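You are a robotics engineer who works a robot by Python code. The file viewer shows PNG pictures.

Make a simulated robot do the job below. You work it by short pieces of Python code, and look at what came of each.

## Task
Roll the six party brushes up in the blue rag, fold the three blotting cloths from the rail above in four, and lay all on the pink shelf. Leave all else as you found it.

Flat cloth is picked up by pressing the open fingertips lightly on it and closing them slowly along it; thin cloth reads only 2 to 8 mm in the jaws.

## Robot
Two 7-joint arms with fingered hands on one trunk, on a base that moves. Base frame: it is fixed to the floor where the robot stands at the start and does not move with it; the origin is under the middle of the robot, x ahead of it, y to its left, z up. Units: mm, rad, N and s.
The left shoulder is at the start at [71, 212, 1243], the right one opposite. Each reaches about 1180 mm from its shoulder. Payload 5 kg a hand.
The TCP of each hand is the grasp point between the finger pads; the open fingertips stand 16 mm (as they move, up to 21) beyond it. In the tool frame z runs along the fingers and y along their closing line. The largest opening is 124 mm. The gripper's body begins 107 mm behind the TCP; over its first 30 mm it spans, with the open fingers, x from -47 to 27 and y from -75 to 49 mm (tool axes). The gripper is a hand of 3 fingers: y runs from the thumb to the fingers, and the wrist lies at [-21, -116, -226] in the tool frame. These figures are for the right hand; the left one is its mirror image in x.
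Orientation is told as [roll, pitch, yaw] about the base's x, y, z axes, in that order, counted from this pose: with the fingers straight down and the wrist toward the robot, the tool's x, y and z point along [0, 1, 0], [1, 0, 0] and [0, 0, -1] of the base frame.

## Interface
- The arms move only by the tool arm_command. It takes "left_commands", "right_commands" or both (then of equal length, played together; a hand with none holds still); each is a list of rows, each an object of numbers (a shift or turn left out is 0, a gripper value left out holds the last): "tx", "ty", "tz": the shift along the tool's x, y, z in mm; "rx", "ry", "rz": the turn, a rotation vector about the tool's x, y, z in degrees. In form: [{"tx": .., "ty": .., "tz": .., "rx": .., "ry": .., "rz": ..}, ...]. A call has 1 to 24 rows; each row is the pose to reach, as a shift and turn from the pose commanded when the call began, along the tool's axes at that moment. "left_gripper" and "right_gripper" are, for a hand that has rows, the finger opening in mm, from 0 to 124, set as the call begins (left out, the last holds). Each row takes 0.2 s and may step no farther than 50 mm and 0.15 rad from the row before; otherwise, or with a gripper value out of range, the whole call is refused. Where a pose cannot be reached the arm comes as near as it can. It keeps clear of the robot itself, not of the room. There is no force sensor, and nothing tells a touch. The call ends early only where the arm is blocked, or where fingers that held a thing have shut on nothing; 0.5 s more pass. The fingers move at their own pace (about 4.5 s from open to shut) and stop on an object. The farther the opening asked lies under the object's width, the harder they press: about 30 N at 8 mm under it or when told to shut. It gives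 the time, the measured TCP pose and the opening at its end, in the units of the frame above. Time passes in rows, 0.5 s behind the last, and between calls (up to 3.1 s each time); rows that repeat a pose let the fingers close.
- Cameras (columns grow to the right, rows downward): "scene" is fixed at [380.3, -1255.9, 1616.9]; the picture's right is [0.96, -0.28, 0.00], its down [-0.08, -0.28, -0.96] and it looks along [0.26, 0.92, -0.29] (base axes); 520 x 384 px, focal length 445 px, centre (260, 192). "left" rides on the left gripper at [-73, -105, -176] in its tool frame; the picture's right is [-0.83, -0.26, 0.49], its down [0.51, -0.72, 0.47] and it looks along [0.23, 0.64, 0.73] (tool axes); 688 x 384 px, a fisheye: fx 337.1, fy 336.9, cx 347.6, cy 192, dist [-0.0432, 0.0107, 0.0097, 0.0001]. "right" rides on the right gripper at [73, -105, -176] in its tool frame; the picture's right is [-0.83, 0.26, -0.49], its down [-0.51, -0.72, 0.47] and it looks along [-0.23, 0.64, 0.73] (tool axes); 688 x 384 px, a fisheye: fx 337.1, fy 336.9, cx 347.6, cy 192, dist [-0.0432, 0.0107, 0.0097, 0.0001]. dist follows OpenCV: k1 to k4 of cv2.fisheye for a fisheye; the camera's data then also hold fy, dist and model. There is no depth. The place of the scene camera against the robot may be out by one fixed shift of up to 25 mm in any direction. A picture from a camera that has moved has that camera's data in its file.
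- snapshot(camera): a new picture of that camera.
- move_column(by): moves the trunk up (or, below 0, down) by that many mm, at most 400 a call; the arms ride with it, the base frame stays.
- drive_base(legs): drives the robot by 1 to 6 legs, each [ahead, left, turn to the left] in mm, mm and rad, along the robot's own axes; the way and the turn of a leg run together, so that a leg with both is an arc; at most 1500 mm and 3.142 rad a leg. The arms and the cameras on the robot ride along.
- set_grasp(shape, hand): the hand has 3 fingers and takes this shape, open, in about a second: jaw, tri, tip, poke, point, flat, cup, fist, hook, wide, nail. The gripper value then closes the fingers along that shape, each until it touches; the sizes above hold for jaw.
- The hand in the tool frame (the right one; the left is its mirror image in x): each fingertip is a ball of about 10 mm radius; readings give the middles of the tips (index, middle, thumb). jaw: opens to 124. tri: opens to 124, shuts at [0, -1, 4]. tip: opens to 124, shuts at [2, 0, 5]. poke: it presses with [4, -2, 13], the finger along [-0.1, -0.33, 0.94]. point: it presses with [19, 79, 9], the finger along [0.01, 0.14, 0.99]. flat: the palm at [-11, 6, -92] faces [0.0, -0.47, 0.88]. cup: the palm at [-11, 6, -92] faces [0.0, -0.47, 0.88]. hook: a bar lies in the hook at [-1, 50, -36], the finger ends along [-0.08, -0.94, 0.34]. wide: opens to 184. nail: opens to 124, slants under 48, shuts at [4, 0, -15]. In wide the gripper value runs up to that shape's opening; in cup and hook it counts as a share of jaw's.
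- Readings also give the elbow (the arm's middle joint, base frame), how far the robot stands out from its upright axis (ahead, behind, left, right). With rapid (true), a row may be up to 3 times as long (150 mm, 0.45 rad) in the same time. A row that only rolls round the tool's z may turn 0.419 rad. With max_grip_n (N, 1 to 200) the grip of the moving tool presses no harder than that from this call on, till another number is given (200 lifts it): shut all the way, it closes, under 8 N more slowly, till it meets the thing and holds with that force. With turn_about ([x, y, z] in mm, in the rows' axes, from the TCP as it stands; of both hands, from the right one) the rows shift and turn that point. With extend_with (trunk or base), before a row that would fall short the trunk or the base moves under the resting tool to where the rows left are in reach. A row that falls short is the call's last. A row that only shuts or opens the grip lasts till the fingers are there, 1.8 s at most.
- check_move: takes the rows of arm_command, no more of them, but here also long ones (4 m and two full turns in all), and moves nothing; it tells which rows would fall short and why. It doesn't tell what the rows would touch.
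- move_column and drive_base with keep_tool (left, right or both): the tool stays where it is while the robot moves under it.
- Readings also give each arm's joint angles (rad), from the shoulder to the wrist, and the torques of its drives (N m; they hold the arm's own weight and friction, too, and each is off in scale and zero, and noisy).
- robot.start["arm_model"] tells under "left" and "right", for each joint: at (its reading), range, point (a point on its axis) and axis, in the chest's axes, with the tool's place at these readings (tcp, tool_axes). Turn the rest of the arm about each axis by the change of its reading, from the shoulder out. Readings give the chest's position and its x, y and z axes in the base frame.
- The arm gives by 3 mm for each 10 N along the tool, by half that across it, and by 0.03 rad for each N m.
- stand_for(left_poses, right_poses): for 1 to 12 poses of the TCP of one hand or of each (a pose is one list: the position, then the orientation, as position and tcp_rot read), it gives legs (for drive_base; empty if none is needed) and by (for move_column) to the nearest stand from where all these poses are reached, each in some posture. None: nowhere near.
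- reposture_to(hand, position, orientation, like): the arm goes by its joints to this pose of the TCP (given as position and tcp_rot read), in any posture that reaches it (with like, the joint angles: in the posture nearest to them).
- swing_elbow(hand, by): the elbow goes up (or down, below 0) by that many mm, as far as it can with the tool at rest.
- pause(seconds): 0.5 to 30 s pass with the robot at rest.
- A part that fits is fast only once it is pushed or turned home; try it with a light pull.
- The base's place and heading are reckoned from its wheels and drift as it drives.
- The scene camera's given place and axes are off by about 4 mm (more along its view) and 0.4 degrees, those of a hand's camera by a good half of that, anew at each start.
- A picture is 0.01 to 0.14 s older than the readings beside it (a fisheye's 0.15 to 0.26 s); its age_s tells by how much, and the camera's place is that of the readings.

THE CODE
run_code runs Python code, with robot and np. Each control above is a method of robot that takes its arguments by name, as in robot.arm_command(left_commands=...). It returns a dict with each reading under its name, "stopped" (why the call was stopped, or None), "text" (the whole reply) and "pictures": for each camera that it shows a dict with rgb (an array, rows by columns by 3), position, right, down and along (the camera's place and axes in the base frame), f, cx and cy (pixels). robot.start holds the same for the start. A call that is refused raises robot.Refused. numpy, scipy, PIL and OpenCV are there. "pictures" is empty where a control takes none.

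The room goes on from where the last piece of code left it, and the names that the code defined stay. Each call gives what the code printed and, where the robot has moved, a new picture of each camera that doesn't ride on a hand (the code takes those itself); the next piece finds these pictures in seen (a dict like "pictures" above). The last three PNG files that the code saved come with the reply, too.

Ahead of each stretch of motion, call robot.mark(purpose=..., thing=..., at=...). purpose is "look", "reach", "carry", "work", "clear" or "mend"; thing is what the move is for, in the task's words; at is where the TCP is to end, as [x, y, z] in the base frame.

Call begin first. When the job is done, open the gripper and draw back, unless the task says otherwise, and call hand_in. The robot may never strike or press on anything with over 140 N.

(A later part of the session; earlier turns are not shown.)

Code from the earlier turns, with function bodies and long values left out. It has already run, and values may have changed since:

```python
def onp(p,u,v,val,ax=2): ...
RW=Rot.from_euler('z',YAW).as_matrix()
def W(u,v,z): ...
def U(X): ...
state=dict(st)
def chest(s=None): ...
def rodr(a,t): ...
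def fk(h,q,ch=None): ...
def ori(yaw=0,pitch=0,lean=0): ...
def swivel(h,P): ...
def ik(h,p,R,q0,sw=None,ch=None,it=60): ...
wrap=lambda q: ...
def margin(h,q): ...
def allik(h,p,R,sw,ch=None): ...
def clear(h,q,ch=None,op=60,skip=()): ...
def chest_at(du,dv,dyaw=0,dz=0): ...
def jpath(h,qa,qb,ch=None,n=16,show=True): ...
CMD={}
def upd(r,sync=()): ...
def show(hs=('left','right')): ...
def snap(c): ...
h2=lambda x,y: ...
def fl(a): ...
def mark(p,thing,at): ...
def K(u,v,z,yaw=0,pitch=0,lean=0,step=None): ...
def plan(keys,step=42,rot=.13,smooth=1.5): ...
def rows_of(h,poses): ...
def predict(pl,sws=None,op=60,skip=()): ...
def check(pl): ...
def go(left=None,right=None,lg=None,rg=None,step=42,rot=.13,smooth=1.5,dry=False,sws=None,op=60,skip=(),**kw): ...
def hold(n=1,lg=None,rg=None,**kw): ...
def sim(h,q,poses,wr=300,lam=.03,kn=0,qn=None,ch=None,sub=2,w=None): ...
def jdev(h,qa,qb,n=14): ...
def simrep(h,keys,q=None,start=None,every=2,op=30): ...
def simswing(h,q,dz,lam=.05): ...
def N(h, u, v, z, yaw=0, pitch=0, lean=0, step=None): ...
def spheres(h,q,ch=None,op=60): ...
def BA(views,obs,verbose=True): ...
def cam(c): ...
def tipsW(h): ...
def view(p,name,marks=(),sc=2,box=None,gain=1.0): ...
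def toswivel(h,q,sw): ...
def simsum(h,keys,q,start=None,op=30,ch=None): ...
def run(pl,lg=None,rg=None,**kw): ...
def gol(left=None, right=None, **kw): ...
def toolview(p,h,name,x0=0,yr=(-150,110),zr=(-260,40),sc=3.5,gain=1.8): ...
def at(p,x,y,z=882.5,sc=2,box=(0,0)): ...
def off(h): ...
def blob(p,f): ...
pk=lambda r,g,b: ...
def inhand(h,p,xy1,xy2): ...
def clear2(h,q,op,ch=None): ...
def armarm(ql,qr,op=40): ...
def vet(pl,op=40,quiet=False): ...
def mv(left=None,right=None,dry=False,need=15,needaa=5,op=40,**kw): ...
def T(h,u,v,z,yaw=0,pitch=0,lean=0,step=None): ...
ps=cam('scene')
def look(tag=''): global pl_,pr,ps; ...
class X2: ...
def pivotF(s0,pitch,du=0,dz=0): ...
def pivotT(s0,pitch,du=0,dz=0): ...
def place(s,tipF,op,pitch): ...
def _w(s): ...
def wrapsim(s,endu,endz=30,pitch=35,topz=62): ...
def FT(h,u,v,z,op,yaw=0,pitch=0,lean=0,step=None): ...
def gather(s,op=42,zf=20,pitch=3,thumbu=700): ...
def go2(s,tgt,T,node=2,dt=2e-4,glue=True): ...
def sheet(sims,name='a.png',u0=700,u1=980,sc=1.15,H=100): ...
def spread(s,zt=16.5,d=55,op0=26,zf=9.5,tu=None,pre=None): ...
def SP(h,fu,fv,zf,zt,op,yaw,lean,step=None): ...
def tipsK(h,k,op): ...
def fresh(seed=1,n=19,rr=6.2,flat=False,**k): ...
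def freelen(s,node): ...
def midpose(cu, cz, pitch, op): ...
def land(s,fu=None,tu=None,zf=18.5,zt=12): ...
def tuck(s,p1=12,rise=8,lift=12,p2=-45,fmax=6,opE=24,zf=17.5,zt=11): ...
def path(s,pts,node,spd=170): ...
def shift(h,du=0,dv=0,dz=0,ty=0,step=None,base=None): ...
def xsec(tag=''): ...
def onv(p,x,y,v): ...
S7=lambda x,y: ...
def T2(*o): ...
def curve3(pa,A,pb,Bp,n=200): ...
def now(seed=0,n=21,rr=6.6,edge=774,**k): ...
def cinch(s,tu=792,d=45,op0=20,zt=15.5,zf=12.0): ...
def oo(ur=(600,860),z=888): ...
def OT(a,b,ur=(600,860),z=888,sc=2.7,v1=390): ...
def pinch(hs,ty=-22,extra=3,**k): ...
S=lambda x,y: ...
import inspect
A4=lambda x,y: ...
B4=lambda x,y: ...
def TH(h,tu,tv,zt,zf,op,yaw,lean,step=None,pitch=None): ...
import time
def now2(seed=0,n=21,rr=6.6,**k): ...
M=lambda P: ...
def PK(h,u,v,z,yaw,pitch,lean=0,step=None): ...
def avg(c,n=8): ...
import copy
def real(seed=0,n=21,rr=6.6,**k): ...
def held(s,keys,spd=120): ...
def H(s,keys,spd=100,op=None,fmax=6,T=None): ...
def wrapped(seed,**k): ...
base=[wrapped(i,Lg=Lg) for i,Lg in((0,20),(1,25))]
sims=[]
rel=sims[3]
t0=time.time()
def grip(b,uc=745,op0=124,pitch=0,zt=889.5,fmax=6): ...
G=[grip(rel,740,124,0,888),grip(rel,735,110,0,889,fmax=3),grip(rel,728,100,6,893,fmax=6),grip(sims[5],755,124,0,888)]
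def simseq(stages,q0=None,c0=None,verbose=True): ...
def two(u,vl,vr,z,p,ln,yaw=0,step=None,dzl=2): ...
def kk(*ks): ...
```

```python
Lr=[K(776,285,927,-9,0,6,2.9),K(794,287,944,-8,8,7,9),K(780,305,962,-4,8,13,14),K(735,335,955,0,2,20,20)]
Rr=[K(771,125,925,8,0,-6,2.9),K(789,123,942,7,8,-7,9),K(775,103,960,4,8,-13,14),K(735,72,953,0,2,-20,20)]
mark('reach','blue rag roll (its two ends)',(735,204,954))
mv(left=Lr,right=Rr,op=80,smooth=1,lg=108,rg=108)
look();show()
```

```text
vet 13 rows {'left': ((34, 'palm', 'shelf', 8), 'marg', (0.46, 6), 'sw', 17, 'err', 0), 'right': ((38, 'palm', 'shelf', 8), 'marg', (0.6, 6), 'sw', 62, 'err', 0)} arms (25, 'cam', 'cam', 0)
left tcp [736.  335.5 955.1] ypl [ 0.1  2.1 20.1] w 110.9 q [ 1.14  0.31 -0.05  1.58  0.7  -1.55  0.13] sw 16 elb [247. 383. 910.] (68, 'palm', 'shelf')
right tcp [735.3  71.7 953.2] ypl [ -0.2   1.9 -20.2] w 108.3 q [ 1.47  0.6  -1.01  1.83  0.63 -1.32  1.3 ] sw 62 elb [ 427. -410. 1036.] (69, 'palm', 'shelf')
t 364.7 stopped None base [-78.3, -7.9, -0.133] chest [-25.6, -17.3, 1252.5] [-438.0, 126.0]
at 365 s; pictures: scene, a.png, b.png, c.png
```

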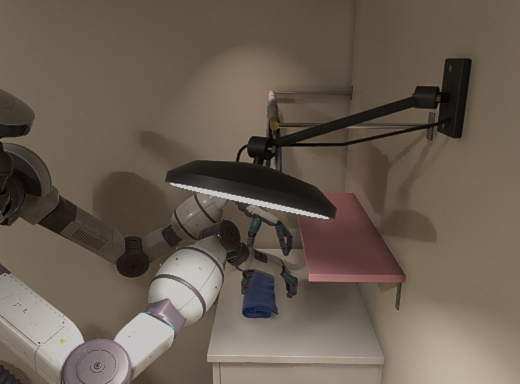

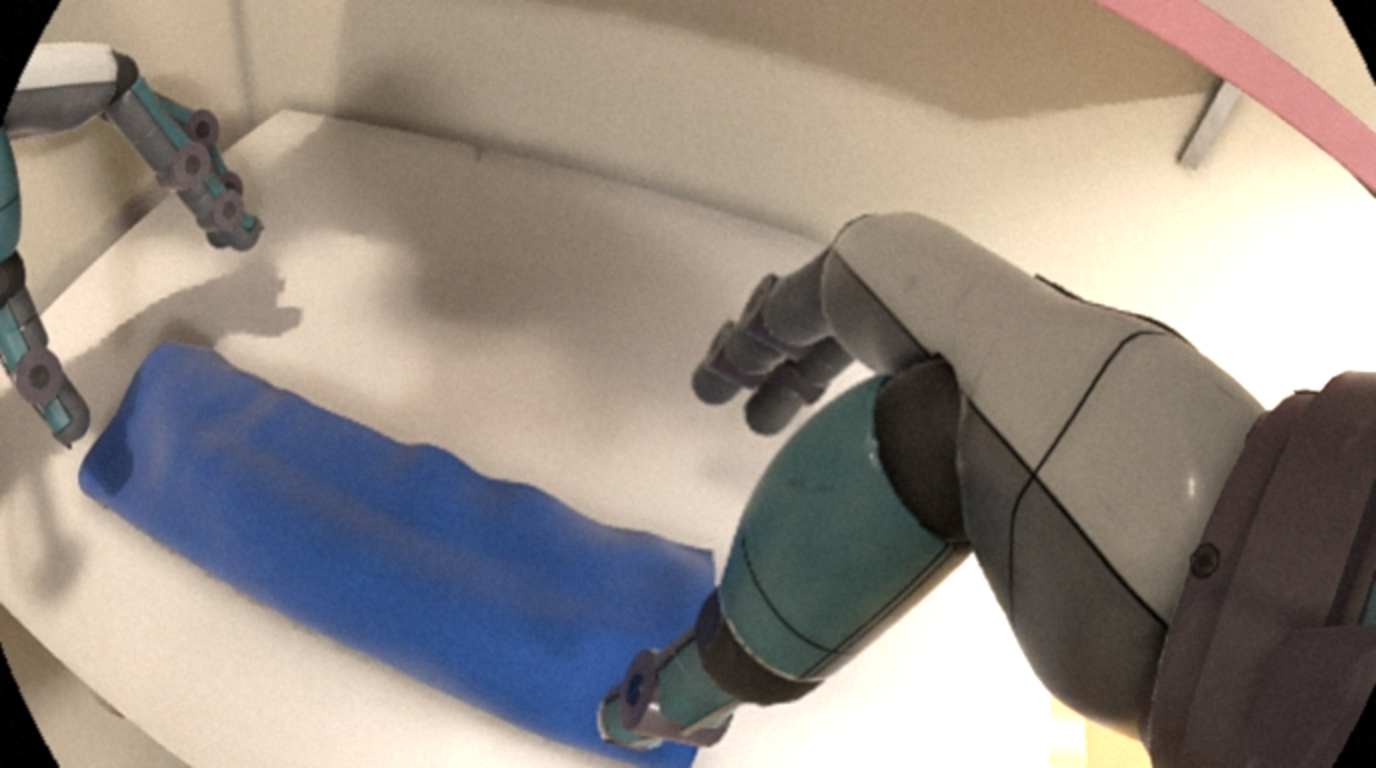

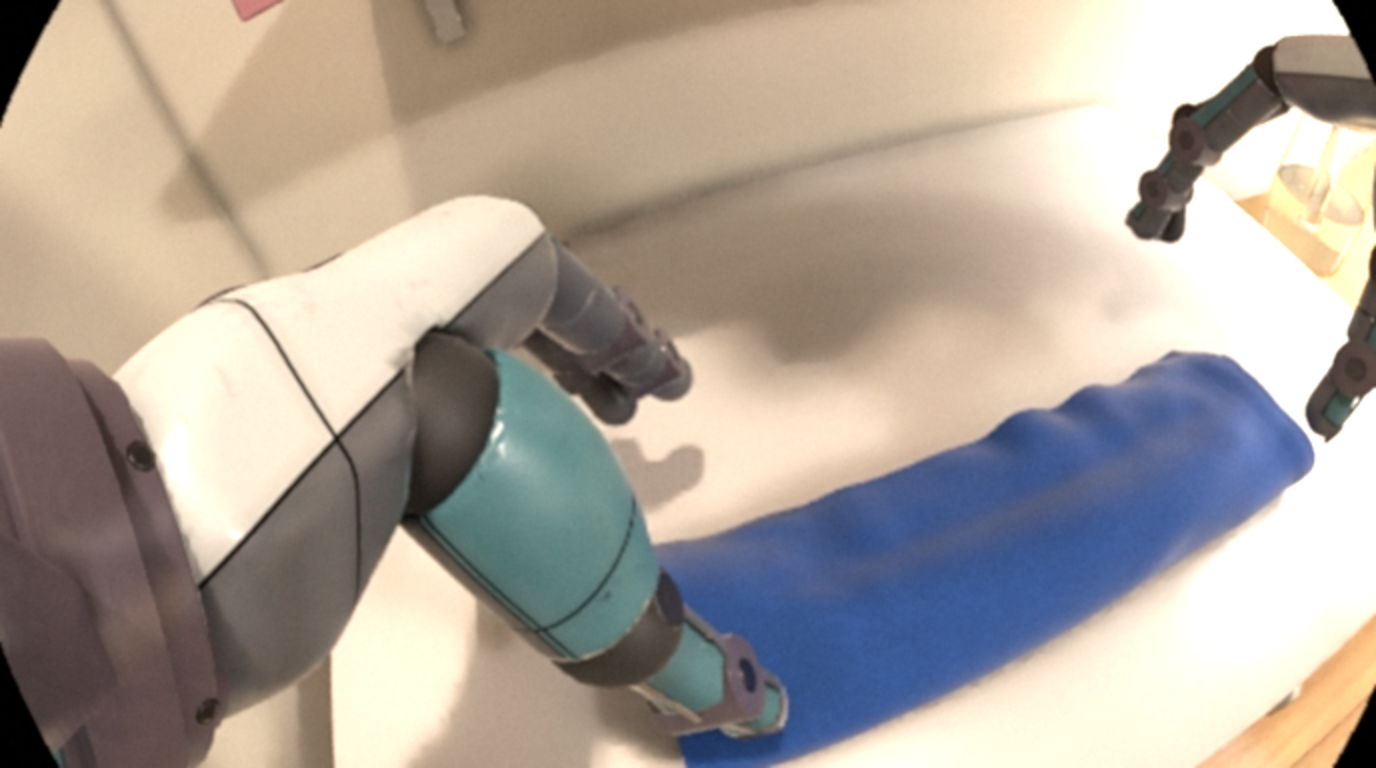

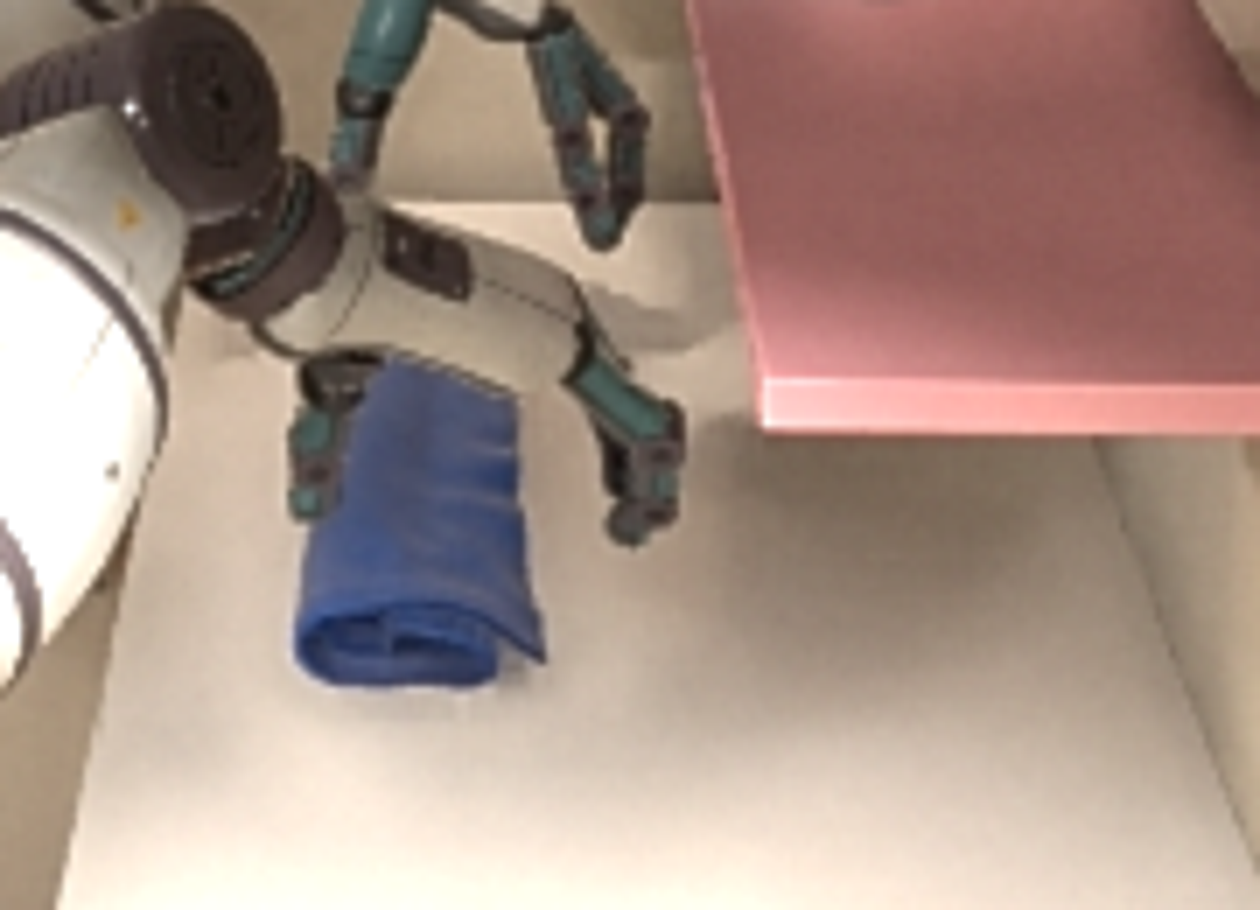

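```python
pa=avg('scene',12);view(pa,'c.png',sc=22,box=(236,292,286,324),gain=2.4)
for x,y in [(297,650),(345,470),(385,365),(497,668),(545,660),(522,510),(517,400),(390,640)]:
    print((x,y),U(onp(ps,*S7(x,y),890)).round(0))
oo(ur=(620,840),z=890)
```

```text
(297, 650) [664.  49. 890.]
(345, 470) [678. 201. 890.]
(385, 365) [693. 306. 890.]
(497, 668) [747.  37. 890.]
(545, 660) [767.  44. 890.]
(522, 510) [759. 166. 890.]
(517, 400) [758. 270. 890.]
(390, 640) [703.  58. 890.]
at 365 s; pictures: c.png, a.png, b.png
```

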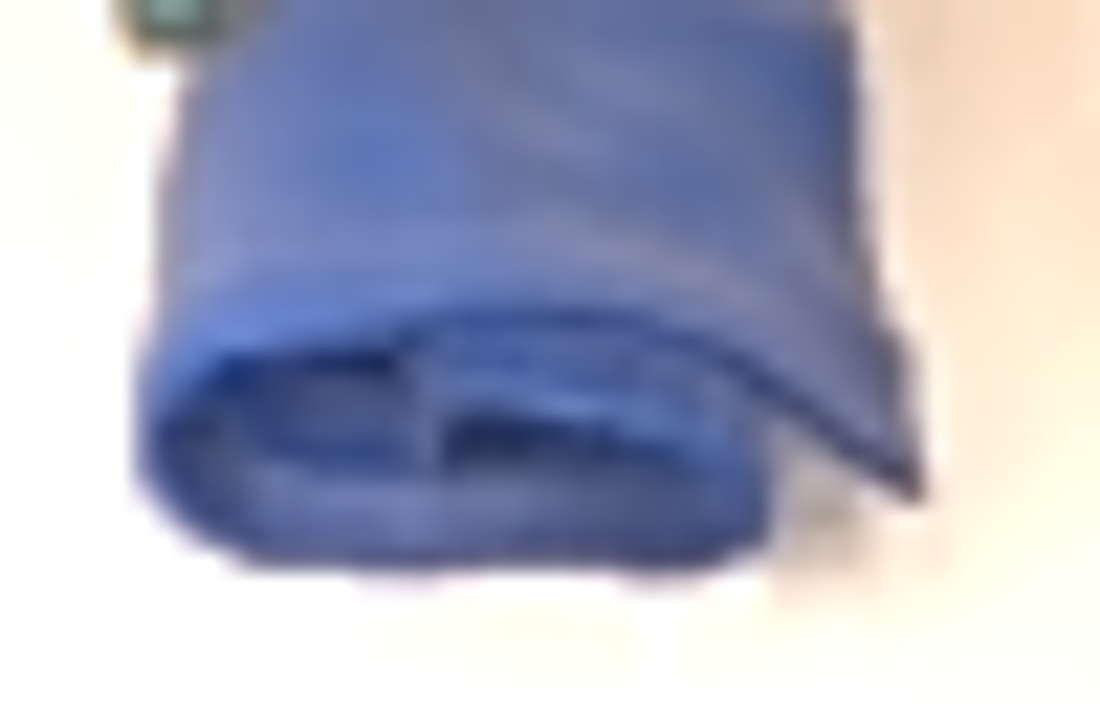

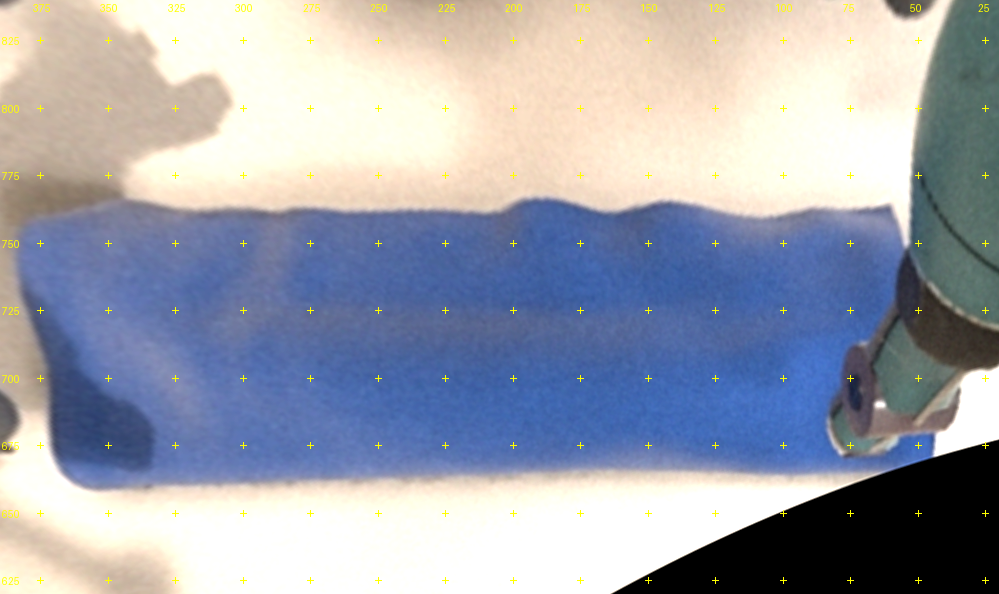

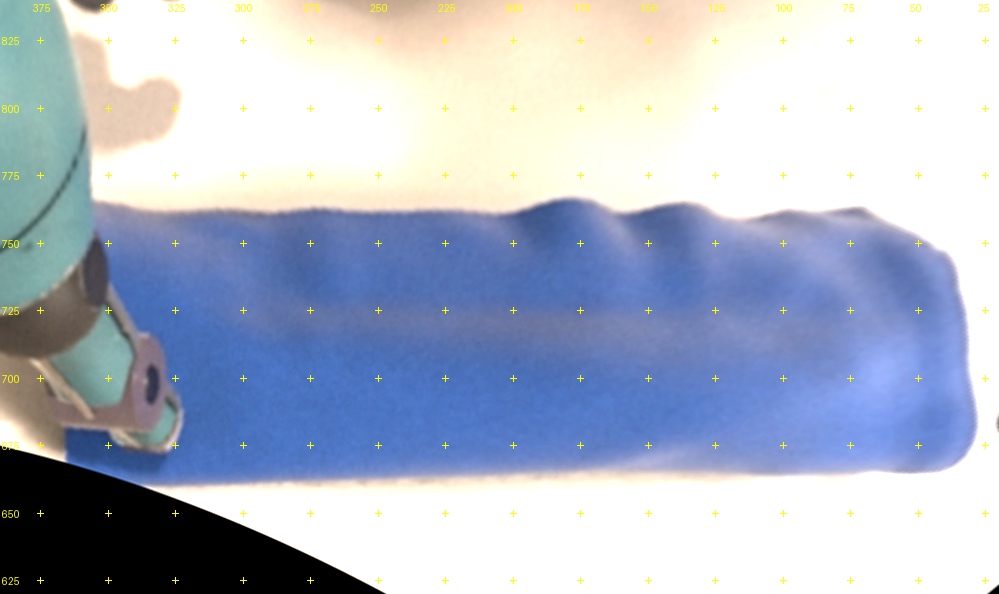

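```python
import os;print(os.cpu_count())
def cur(seed=0,n=21,rr=6.5,**k):
    s=X2(n=n,seed=seed,rr=rr,**k);rc=1.85;rg=np.random.default_rng(seed)
    pts=np.array([(765,19),(745,31),(718,38),(690,36),(672,29),(665,17),(669,6),(679,rc),(738,rc),(748,6),(751,14),(746,24),(730,31),(712,32.5),(690,29),(673,21)],float)
    cs=np.r_[0,np.cumsum(np.linalg.norm(np.diff(pts,axis=0),axis=1))];t=np.linspace(0,cs[-1],n)
    s.x[:n]=np.c_[np.interp(t,cs,pts[:,0]),np.interp(t,cs,pts[:,1])];s.l0[:]=np.linalg.norm(np.diff(s.x[:n],axis=0),axis=1).mean()*1.01
    ru=np.array([738,722,708.8,695,680,715.4])+np.r_[rg.normal(0,1),0,0,0,rg.normal(0,1),0];s.x[n:n+6]=np.c_[ru,2*rc+rr+np.array([0,0,0,0,0,1.74*rr])];s.gp=None;s.Ltot=s.l0.sum()
    s.pose=np.array([500,400.,0]);s.setf();s.go(s.pose,.5);return s
t0=time.time()
E0=[cur(0,Lg=22),cur(1,Lg=28,muct=.6)];print(E0[0].Ltot)
def push(b,keys,op=0,pitch=25):
    """keys: fingertip ball centre (u,z); hand nearly shut"""
    s=copy.deepcopy(b);s.shots=[];s.op=op;a=np.radians(pitch);z=np.array([np.sin(a),-np.cos(a)]);y=np.array([np.cos(a),np.sin(a)])
    f=lambda k:tuple(np.array(k)+y*(op/2+10)-z*3.5)+(pitch,)
    k0=f((keys[0][0],960));s.pose=np.array([k0[0],k0[1]-877,pitch]);s.setf();s.fz=0
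    for k in keys: H(s,[f(k)],spd=110);s.shot(str(k))
    H(s,[f((keys[-1][0]+5,960))]);s.go(s.pose,.5);s.shot('up');return s
S=[]
for b in E0:
    S+=[push(b,[(682,911),(720,915),(760,912),(790,906)],op=60),push(b,[(652,896),(685,900),(720,910),(760,915)],op=60),push(b,[(650,888),(685,890),(715,905),(750,918)],op=60)]
print(time.time()-t0);sheet(S,u0=640,u1=850,sc=1.08,H=90)
```

```text
2
297.7317963952887
22.186346769332886
at 365 s; pictures: a.png
```

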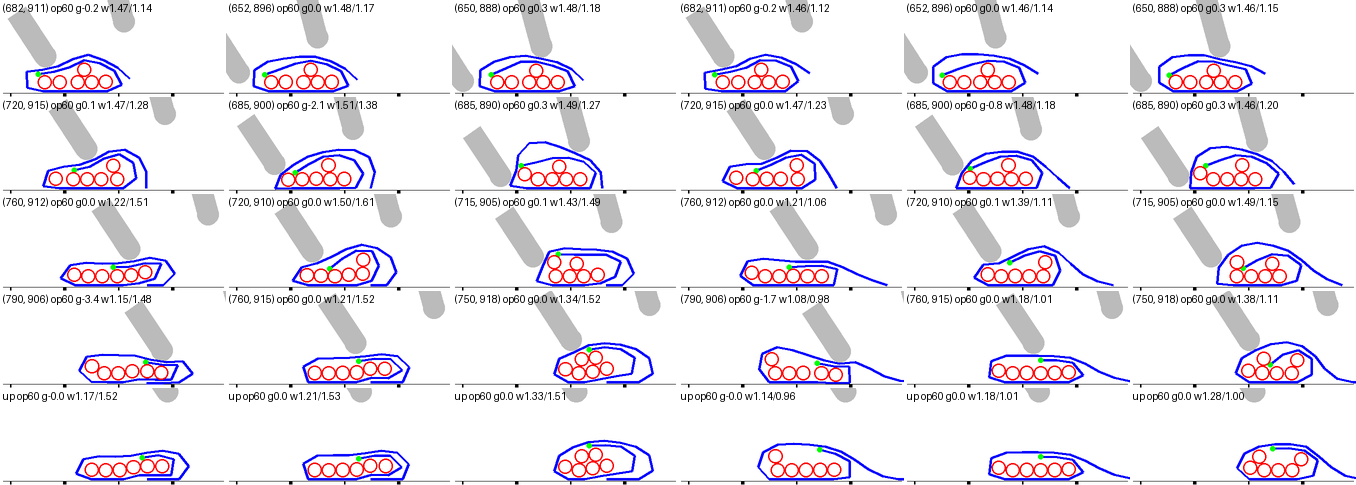

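```python
import shutil, importlib.util, scipy
print([ (c,shutil.which(c)) for c in('gcc','cc','g++','clang','tcc')], [(m,bool(importlib.util.find_spec(m))) for m in('numba','cffi')], np.__version__, scipy.__version__)
```

```text
[('gcc', None), ('cc', None), ('g++', None), ('clang', None), ('tcc', None)] [('numba', False), ('cffi', False)] 2.3.5 1.16.1
at 365 s; pictures: none, as the robot has not moved
```

```python
def endsec(n=19,**k):
    s=X2(n=n,seed=0,rr=6.5,**k);rc=1.85
    pts=np.array([(767,14),(745,27),(718,35),(690,34),(672,28),(665,17),(669,6),(679,rc),(735,rc),(745,6),(748,14),(743,22),(728,28),(712,29),(692,24),(672,17)],float)
    cs=np.r_[0,np.cumsum(np.linalg.norm(np.diff(pts,axis=0),axis=1))];t=np.linspace(0,cs[-1],n)
    s.x[:n]=np.c_[np.interp(t,cs,pts[:,0]),np.interp(t,cs,pts[:,1])];s.l0[:]=np.linalg.norm(np.diff(s.x[:n],axis=0),axis=1).mean()*1.02
    s.x[n:n+6]=np.c_[np.arange(6)*20+100,np.full(6,6.5)];s.gp=None;s.Ltot=s.l0.sum()
    s.ctrfix=True;s.pose=np.array([500,400.,0]);s.setf();s.go(s.pose,.4);return s
def FK(uf,zf,op,pitch):
    a=np.radians(pitch);z=np.array([np.sin(a),-np.cos(a)]);y=np.array([np.cos(a),np.sin(a)]);return tuple(np.array([uf,zf])-y*(op/2+9.5)-z*5)+(pitch,)
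def egrip(b,wipe,uc,op=104):
    s=copy.deepcopy(b);s.shots=[];s.op=op;k=FK(wipe[0][0],950,op,wipe[0][2]);s.pose=np.array([k[0],k[1]-877,k[2]]);s.setf();s.fz=0
    for u,z,p in wipe: H(s,[FK(u,z,op,p)],spd=90);s.shot('w')
    H(s,[((uc+s.pose[0])/2,894,0)],op=0,T=1.5,fmax=5);s.shot('c');H(s,[(uc,894,0)],op=0,T=1.8,fmax=5);s.shot('c2');H(s,[(uc,935,0)],op=0,fmax=5);s.shot('up');return s
t0=time.time();S=[]
for b in (endsec(19,Lg=24),endsec(16,Lg=30,muct=.6)):
    S+=[egrip(b,[(765,905,2),(765,889,1)],712),egrip(b,[(740,908,5),(772,889,1)],725),egrip(b,[(725,906,5),(775,889,1)],740)]
print(time.time()-t0);sheet(S,u0=630,u1=830,sc=1.12,H=110)
```

```text
60.881126165390015
at 365 s; pictures: a.png
```

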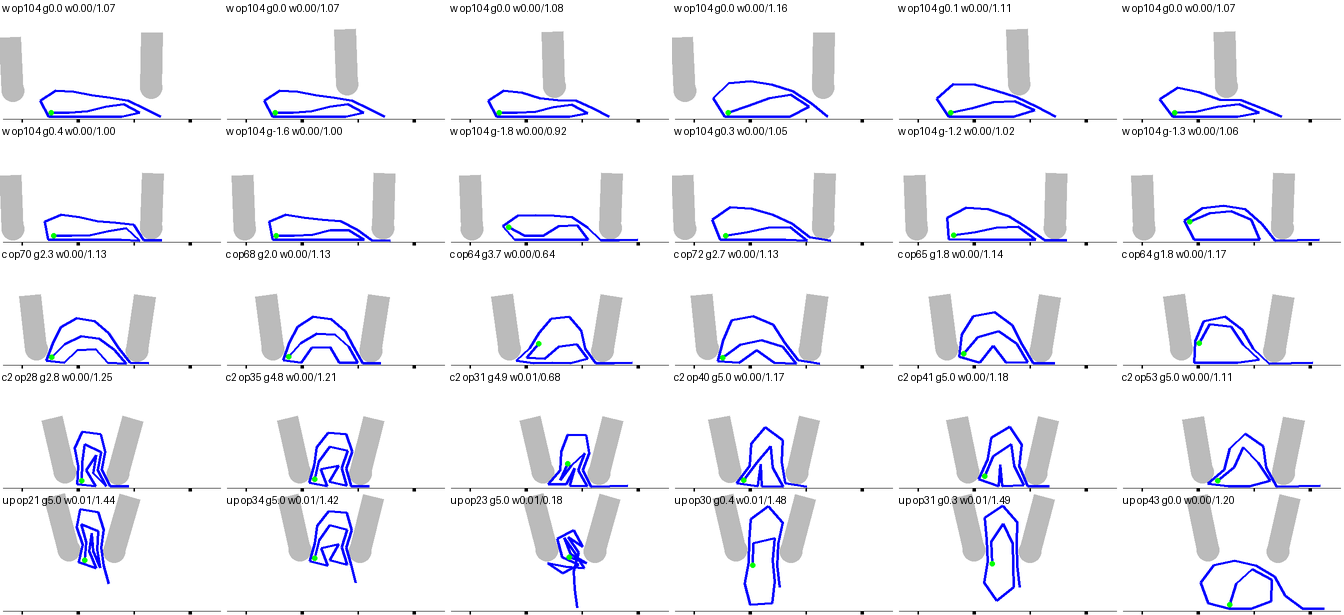

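```python
print(state['left_fingertips'],state['right_fingertips'])
def FTa(h,u,v,z,yaw,pitch,lean,step=None):
    """lowest fingertip at height z, finger midpoint at u; v is the TCP's; uses the measured tips"""
    R=ori(yaw,pitch,lean);t=np.array(state[h+'_fingertips'],float);w=np.array([U(R@x) for x in t])
    return (W(u-w[:2,0].mean(),v,z-w[:2,2].min()),R,step)
Lg_=[FTa('left',742,331,935,0,5,12,22),FTa('left',742,330,910,0,5,10,12),FTa('left',760,330,897,0,3,10,9),FTa('left',771,330,892,0,1.5,10,6)]
Rg_=[FTa('right',742,76,933,0,5,-12,22),FTa('right',742,77,908,0,5,-10,12),FTa('right',760,77,895,0,3,-10,9),FTa('right',771,77,890,0,1.5,-10,6)]
for h,ks in(('left',Lg_),('right',Rg_)):
    for k in ks: print(h,[U(k[0]+k[1]@np.array(x)).round(0).tolist() for x in state[h+'_fingertips']])
mark('reach','blue rag roll (its two ends)',(709,204,896))
mv(left=Lg_,right=Rg_,op=108,smooth=.8)
look();show()
```

```text
[[-7.8, 60.8, 7.0], [15.3, 63.9, 5.9], [0.3, -64.8, 4.1]] [[8.9, 62.6, 5.1], [-15.8, 64.4, 4.9], [-0.1, -65.0, 4.4]]
left [[740.0, 322.0, 938.0], [744.0, 345.0, 935.0], [615.0, 330.0, 929.0]]
left [[740.0, 321.0, 913.0], [744.0, 344.0, 910.0], [615.0, 330.0, 903.0]]
left [[758.0, 321.0, 900.0], [762.0, 344.0, 897.0], [633.0, 330.0, 895.0]]
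left [[769.0, 321.0, 895.0], [773.0, 344.0, 892.0], [644.0, 330.0, 893.0]]
right [[741.0, 86.0, 938.0], [743.0, 62.0, 933.0], [614.0, 77.0, 925.0]]
right [[741.0, 87.0, 912.0], [743.0, 62.0, 908.0], [614.0, 78.0, 900.0]]
right [[759.0, 87.0, 899.0], [761.0, 62.0, 895.0], [632.0, 78.0, 891.0]]
right [[770.0, 87.0, 894.0], [772.0, 62.0, 890.0], [643.0, 78.0, 890.0]]
 vet 10 rows {'left': ((80, 'palm', 'shelf', 0), 'marg', (0.46, 6), 'sw', 21, 'err', 0), 'right': ((81, 'palm', 'shelf', 0), 'marg', (0.52, 6), 'sw', 64, 'err', 0)} arms (114, 'cam', 'cam', 5)
left tcp [709.1 330.3 899.2] ypl [ 0.   1.5 10.2] w 110.9 q [ 1.04  0.34 -0.13  1.67  0.57 -1.51  0.12] sw 21 elb [210. 386. 884.] (64, 'thumb', 'table')
right tcp [707.7  77.1 896. ] ypl [ 0.1  1.6 -9.9] w 108.3 q [ 1.47  0.55 -1.12  1.83  0.53 -1.44  1.31] sw 64 elb [ 431. -389. 1027.] (61, 'thumb', 'table')
t 367.2 stopped None base [-78.3, -7.9, -0.133] chest [-26.0, -17.2, 1252.9] [-438.0, 126.0]
at 367 s; pictures: scene, a.png, b.png, c.png
```

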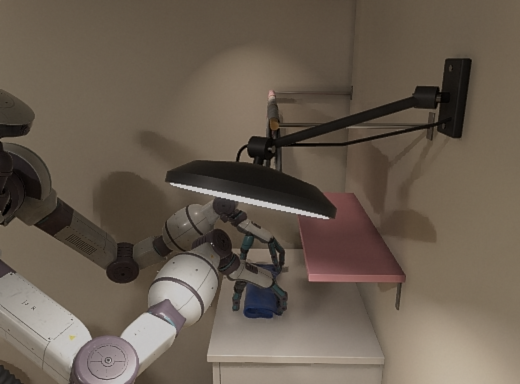

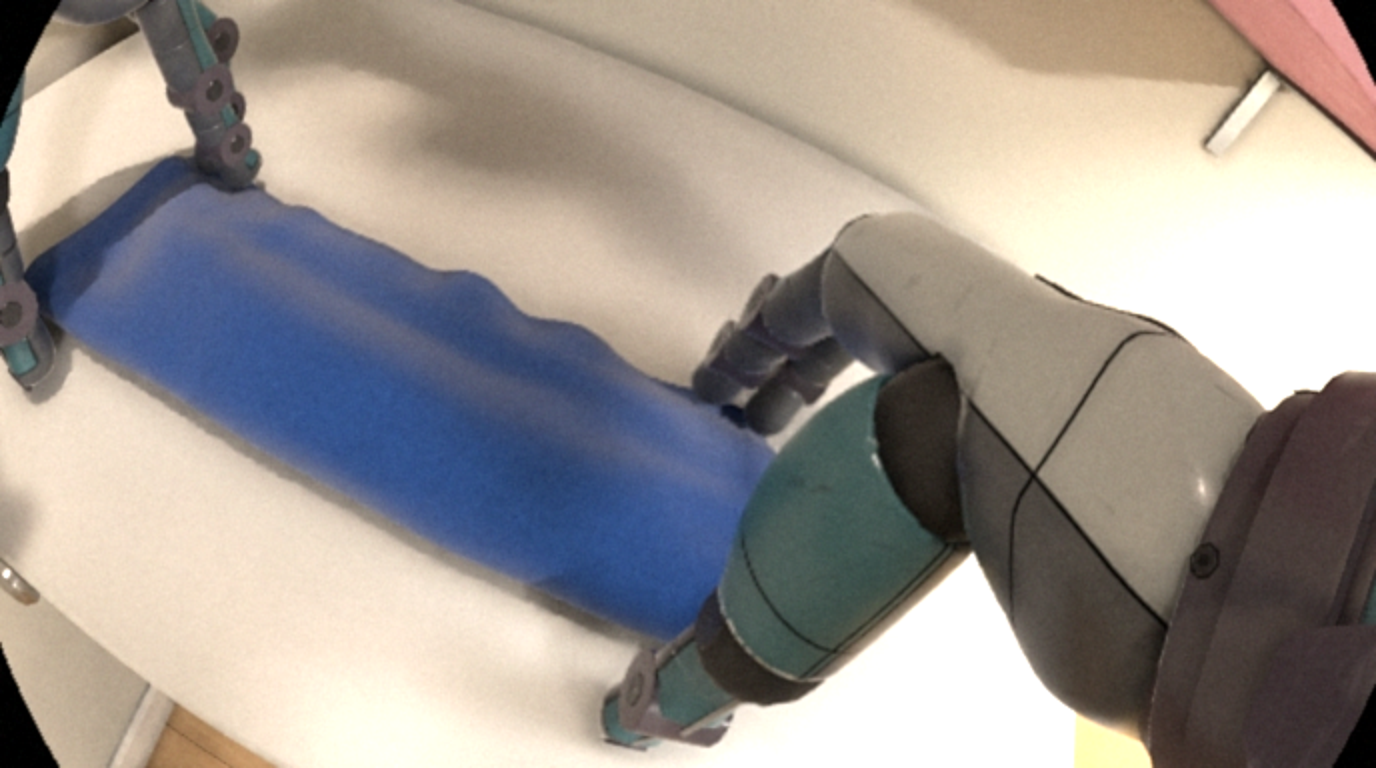

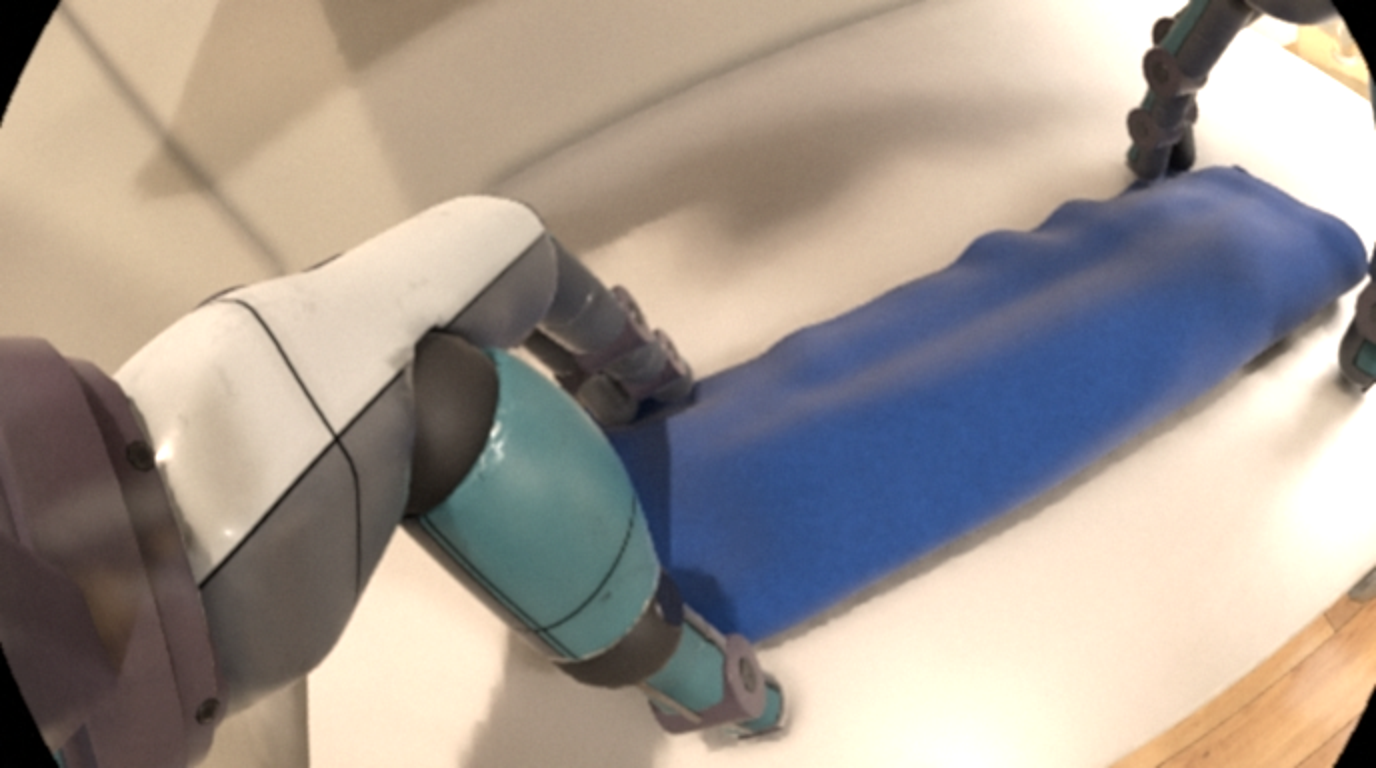

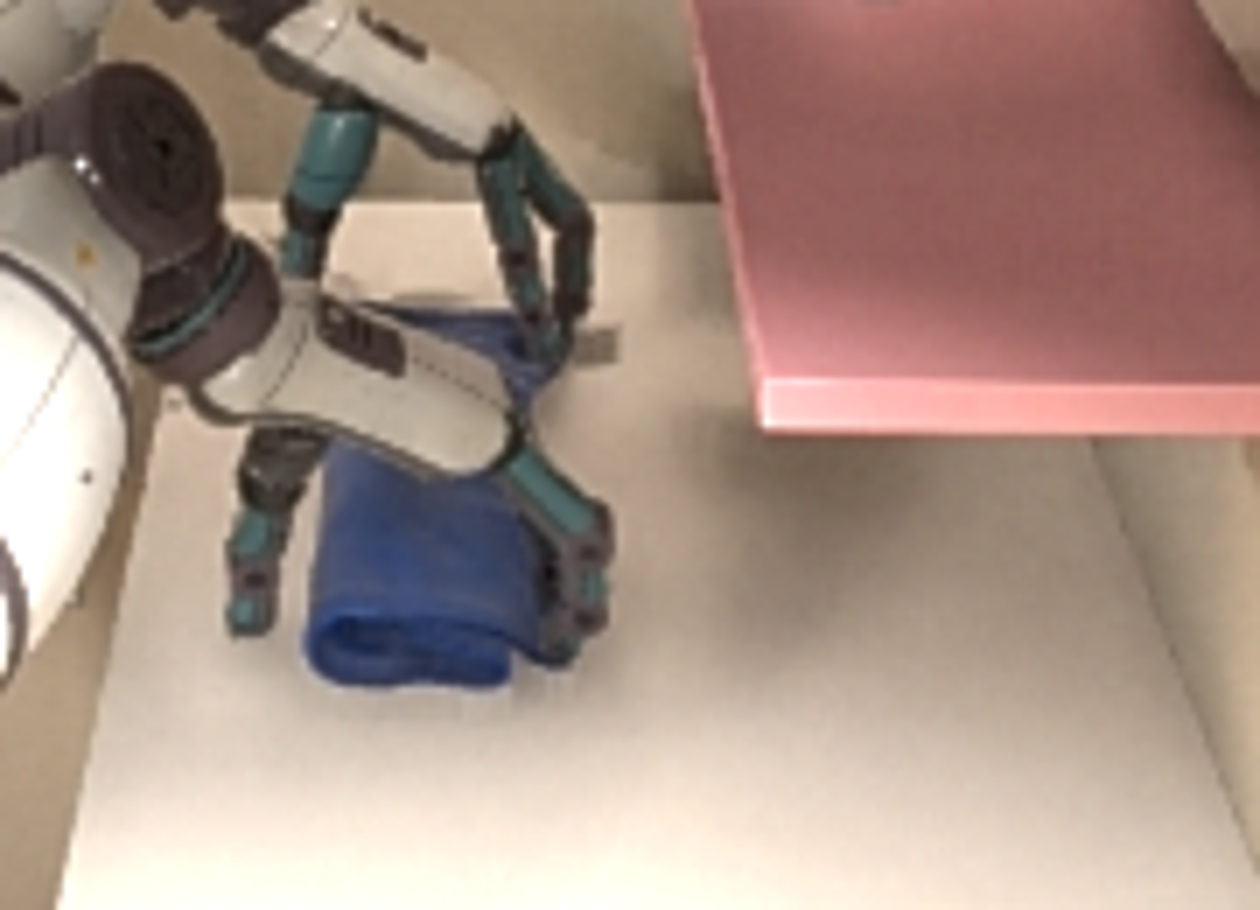

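```python
def both(du,dz,step): return shift('left',du=du,dz=dz,step=step),shift('right',du=du,dz=dz,step=step)
ks=kk(both(-2,10,7),both(-5,9,3),both(-4,-.5,6),both(8,1,1.05))
pl=plan(ks,smooth=.3);print(len(pl['left']));vet(pl,60)
for h in pl: pl[h]+=[pl[h][-1]]*2
mark('reach','blue rag roll (its two ends)',(716,204,898))
run(pl,lg=0,rg=0,max_grip_n=20)
look();show();print(tipsW('left'),tipsW('right'))
```

```text
16
 vet 16 rows {'left': ((98, 'elbow', 'leftwall', 1), 'marg', (0.48, 6), 'sw', 21, 'err', 0), 'right': ((96, 'palm', 'table', 4), 'marg', (0.55, 6), 'sw', 64, 'err', 0)} arms (114, 'cam', 'cam', 0)
left tcp [716.9 329.5 900.6] ypl [ 0.   1.5 10.2] w 53.5 q [ 1.06  0.34 -0.14  1.65  0.56 -1.5   0.12] sw 21 elb [216. 385. 887.] (66, 'thumb', 'table')
right tcp [715.5  77.2 898.2] ypl [ 0.1  1.6 -9.9] w 13.2 q [ 1.47  0.55 -1.11  1.81  0.53 -1.44  1.29] sw 64 elb [ 432. -386. 1027.] (63, 'knuckle', 'table')
t 371.6 stopped None base [-78.3, -7.9, -0.133] chest [-26.0, -17.3, 1252.9] [-438.0, 126.0]
[[781.8438019  321.13857622 897.18158606]
 [729.41434965 343.56709174 893.50677606]
 [684.54300143 328.53752668 895.85502696]] [[727.54304661  86.91208556 894.33619742]
 [727.20661596  63.37315566 889.60168653]
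 [689.56324266  77.78479678 893.51334175]]
at 372 s; pictures: scene, a.png, b.png, c.png
```

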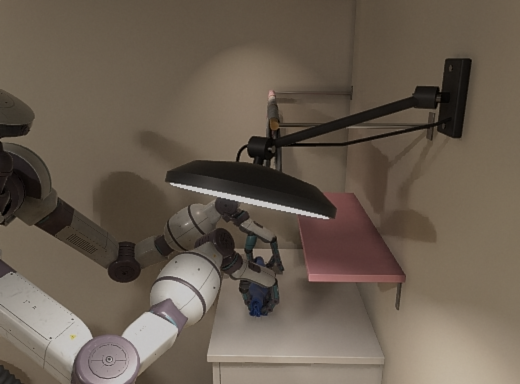

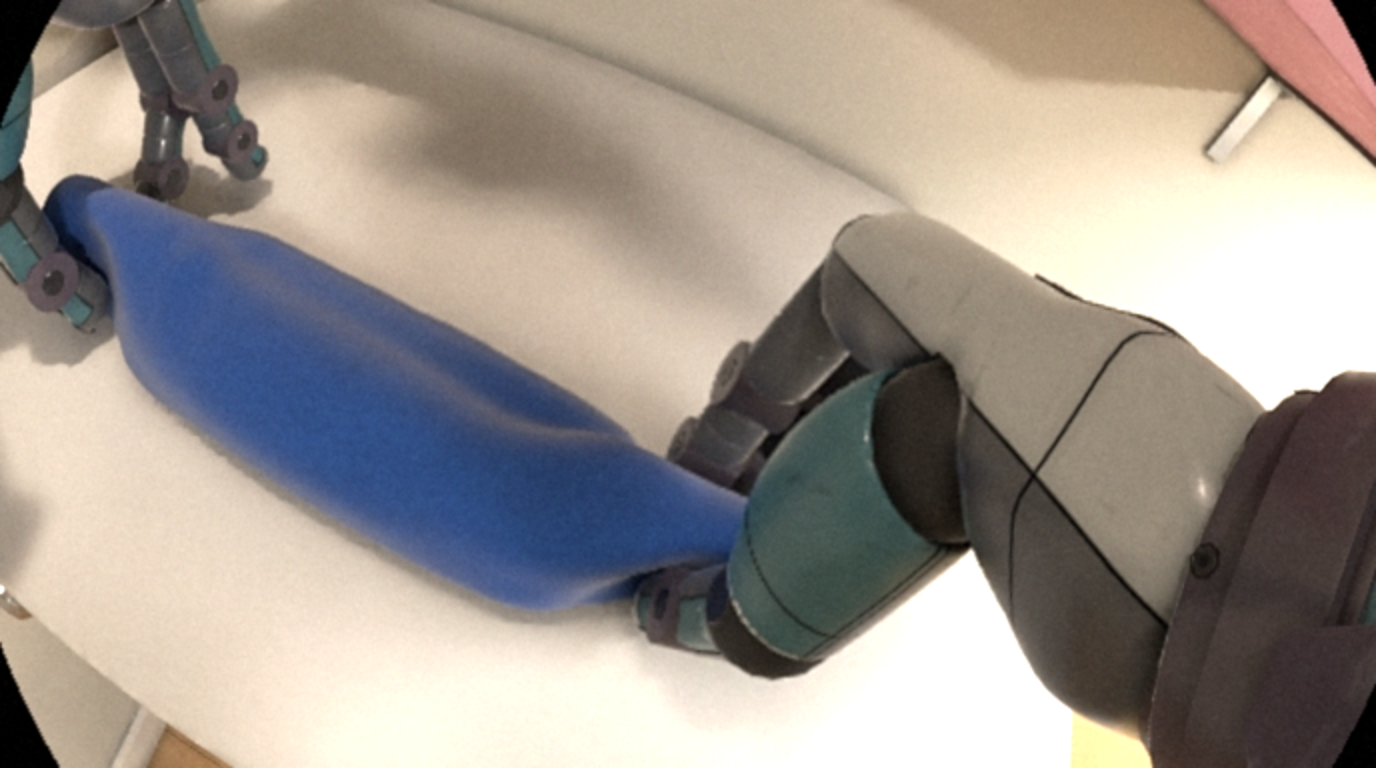

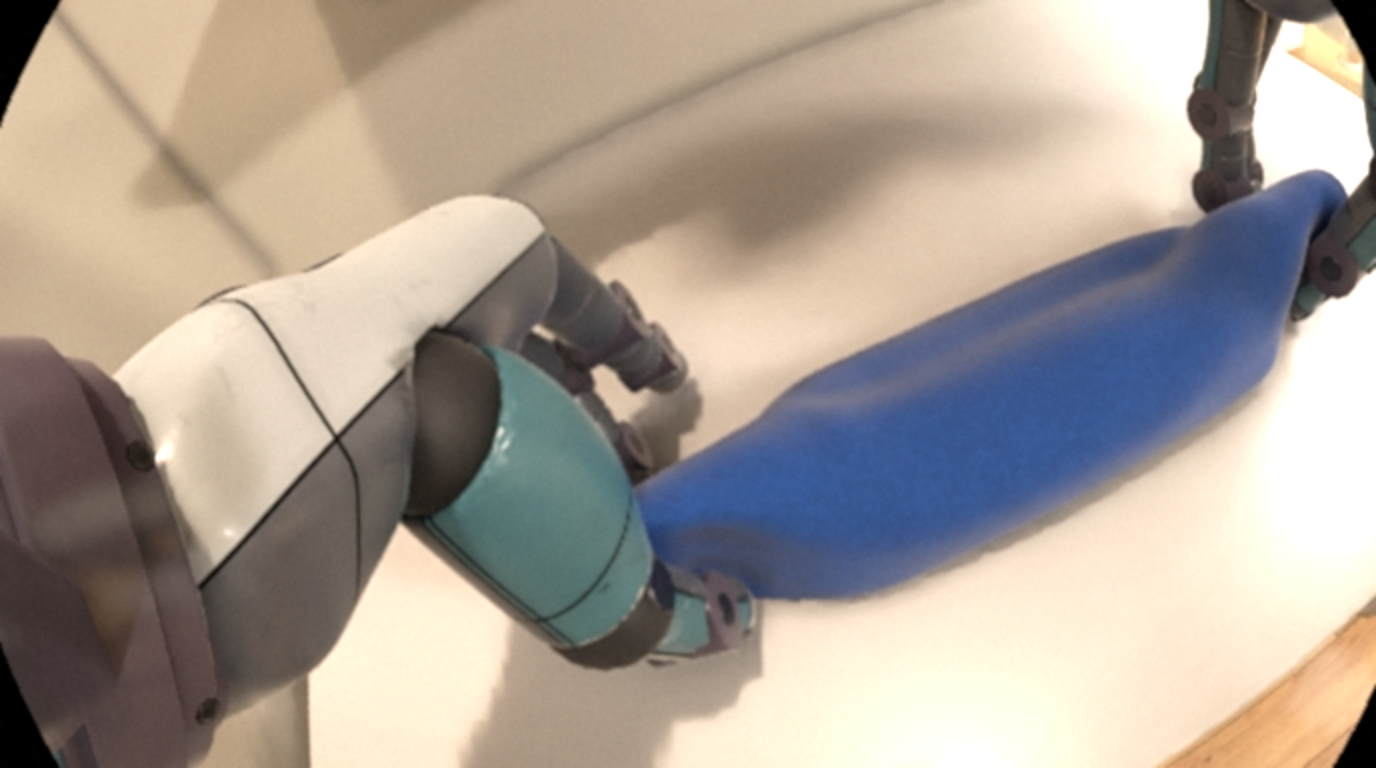

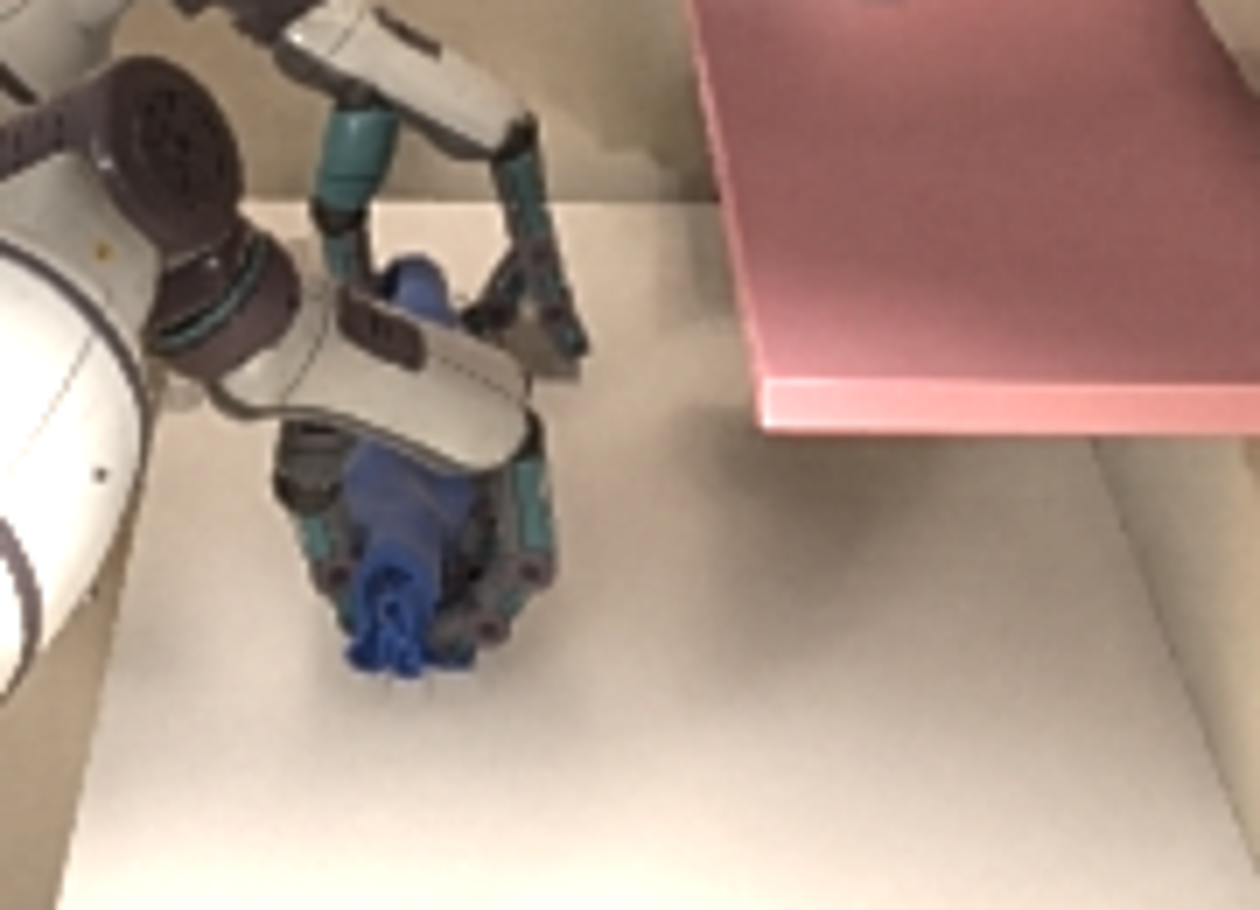

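```python
mark('reach','blue rag roll (left end)',(717,330,901))
r=upd(robot.arm_command(left_commands=[{}],left_gripper=5,max_grip_n=20));print(r['stopped'],state['t'],state['left_grip_width'],state['left_fingertips'],state['right_fingertips'])
```

```text
None 373.1 41.0 [[-7.9, 50.7, 9.4], [15.6, 12.7, 6.4], [-2.8, -14.1, 2.1]] [[8.6, 7.4, 5.2], [-15.3, 6.1, 5.8], [0.5, -22.7, 4.5]]
at 373 s; pictures: scene
```

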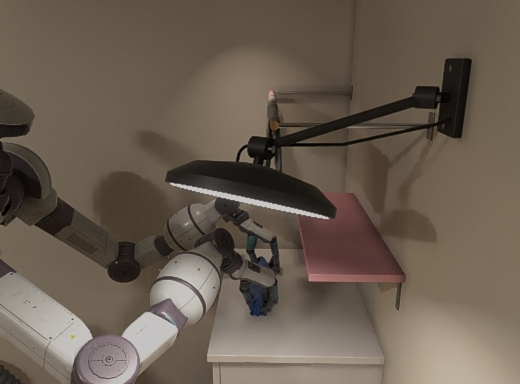

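```python
r=upd(robot.arm_command(left_commands=[{}],left_gripper=0,max_grip_n=20));print(r['stopped'],state['t'],state['left_grip_width'],state['left_fingertips'],state['right_fingertips'])
look();print(tipsW('left'))
```

```text
None 373.5 40.6 [[-7.6, 50.1, 9.4], [16.4, 12.8, 5.9], [-2.8, -14.1, 2.1]] [[8.6, 7.4, 5.2], [-15.3, 6.1, 5.8], [1.7, -24.0, 4.2]]
[[766.57504633 320.18841499 894.09990524]
 [729.37719956 344.52855487 892.25117969]
 [702.23919221 326.37730996 898.63482013]]
at 374 s; pictures: scene, a.png, b.png, c.png
```

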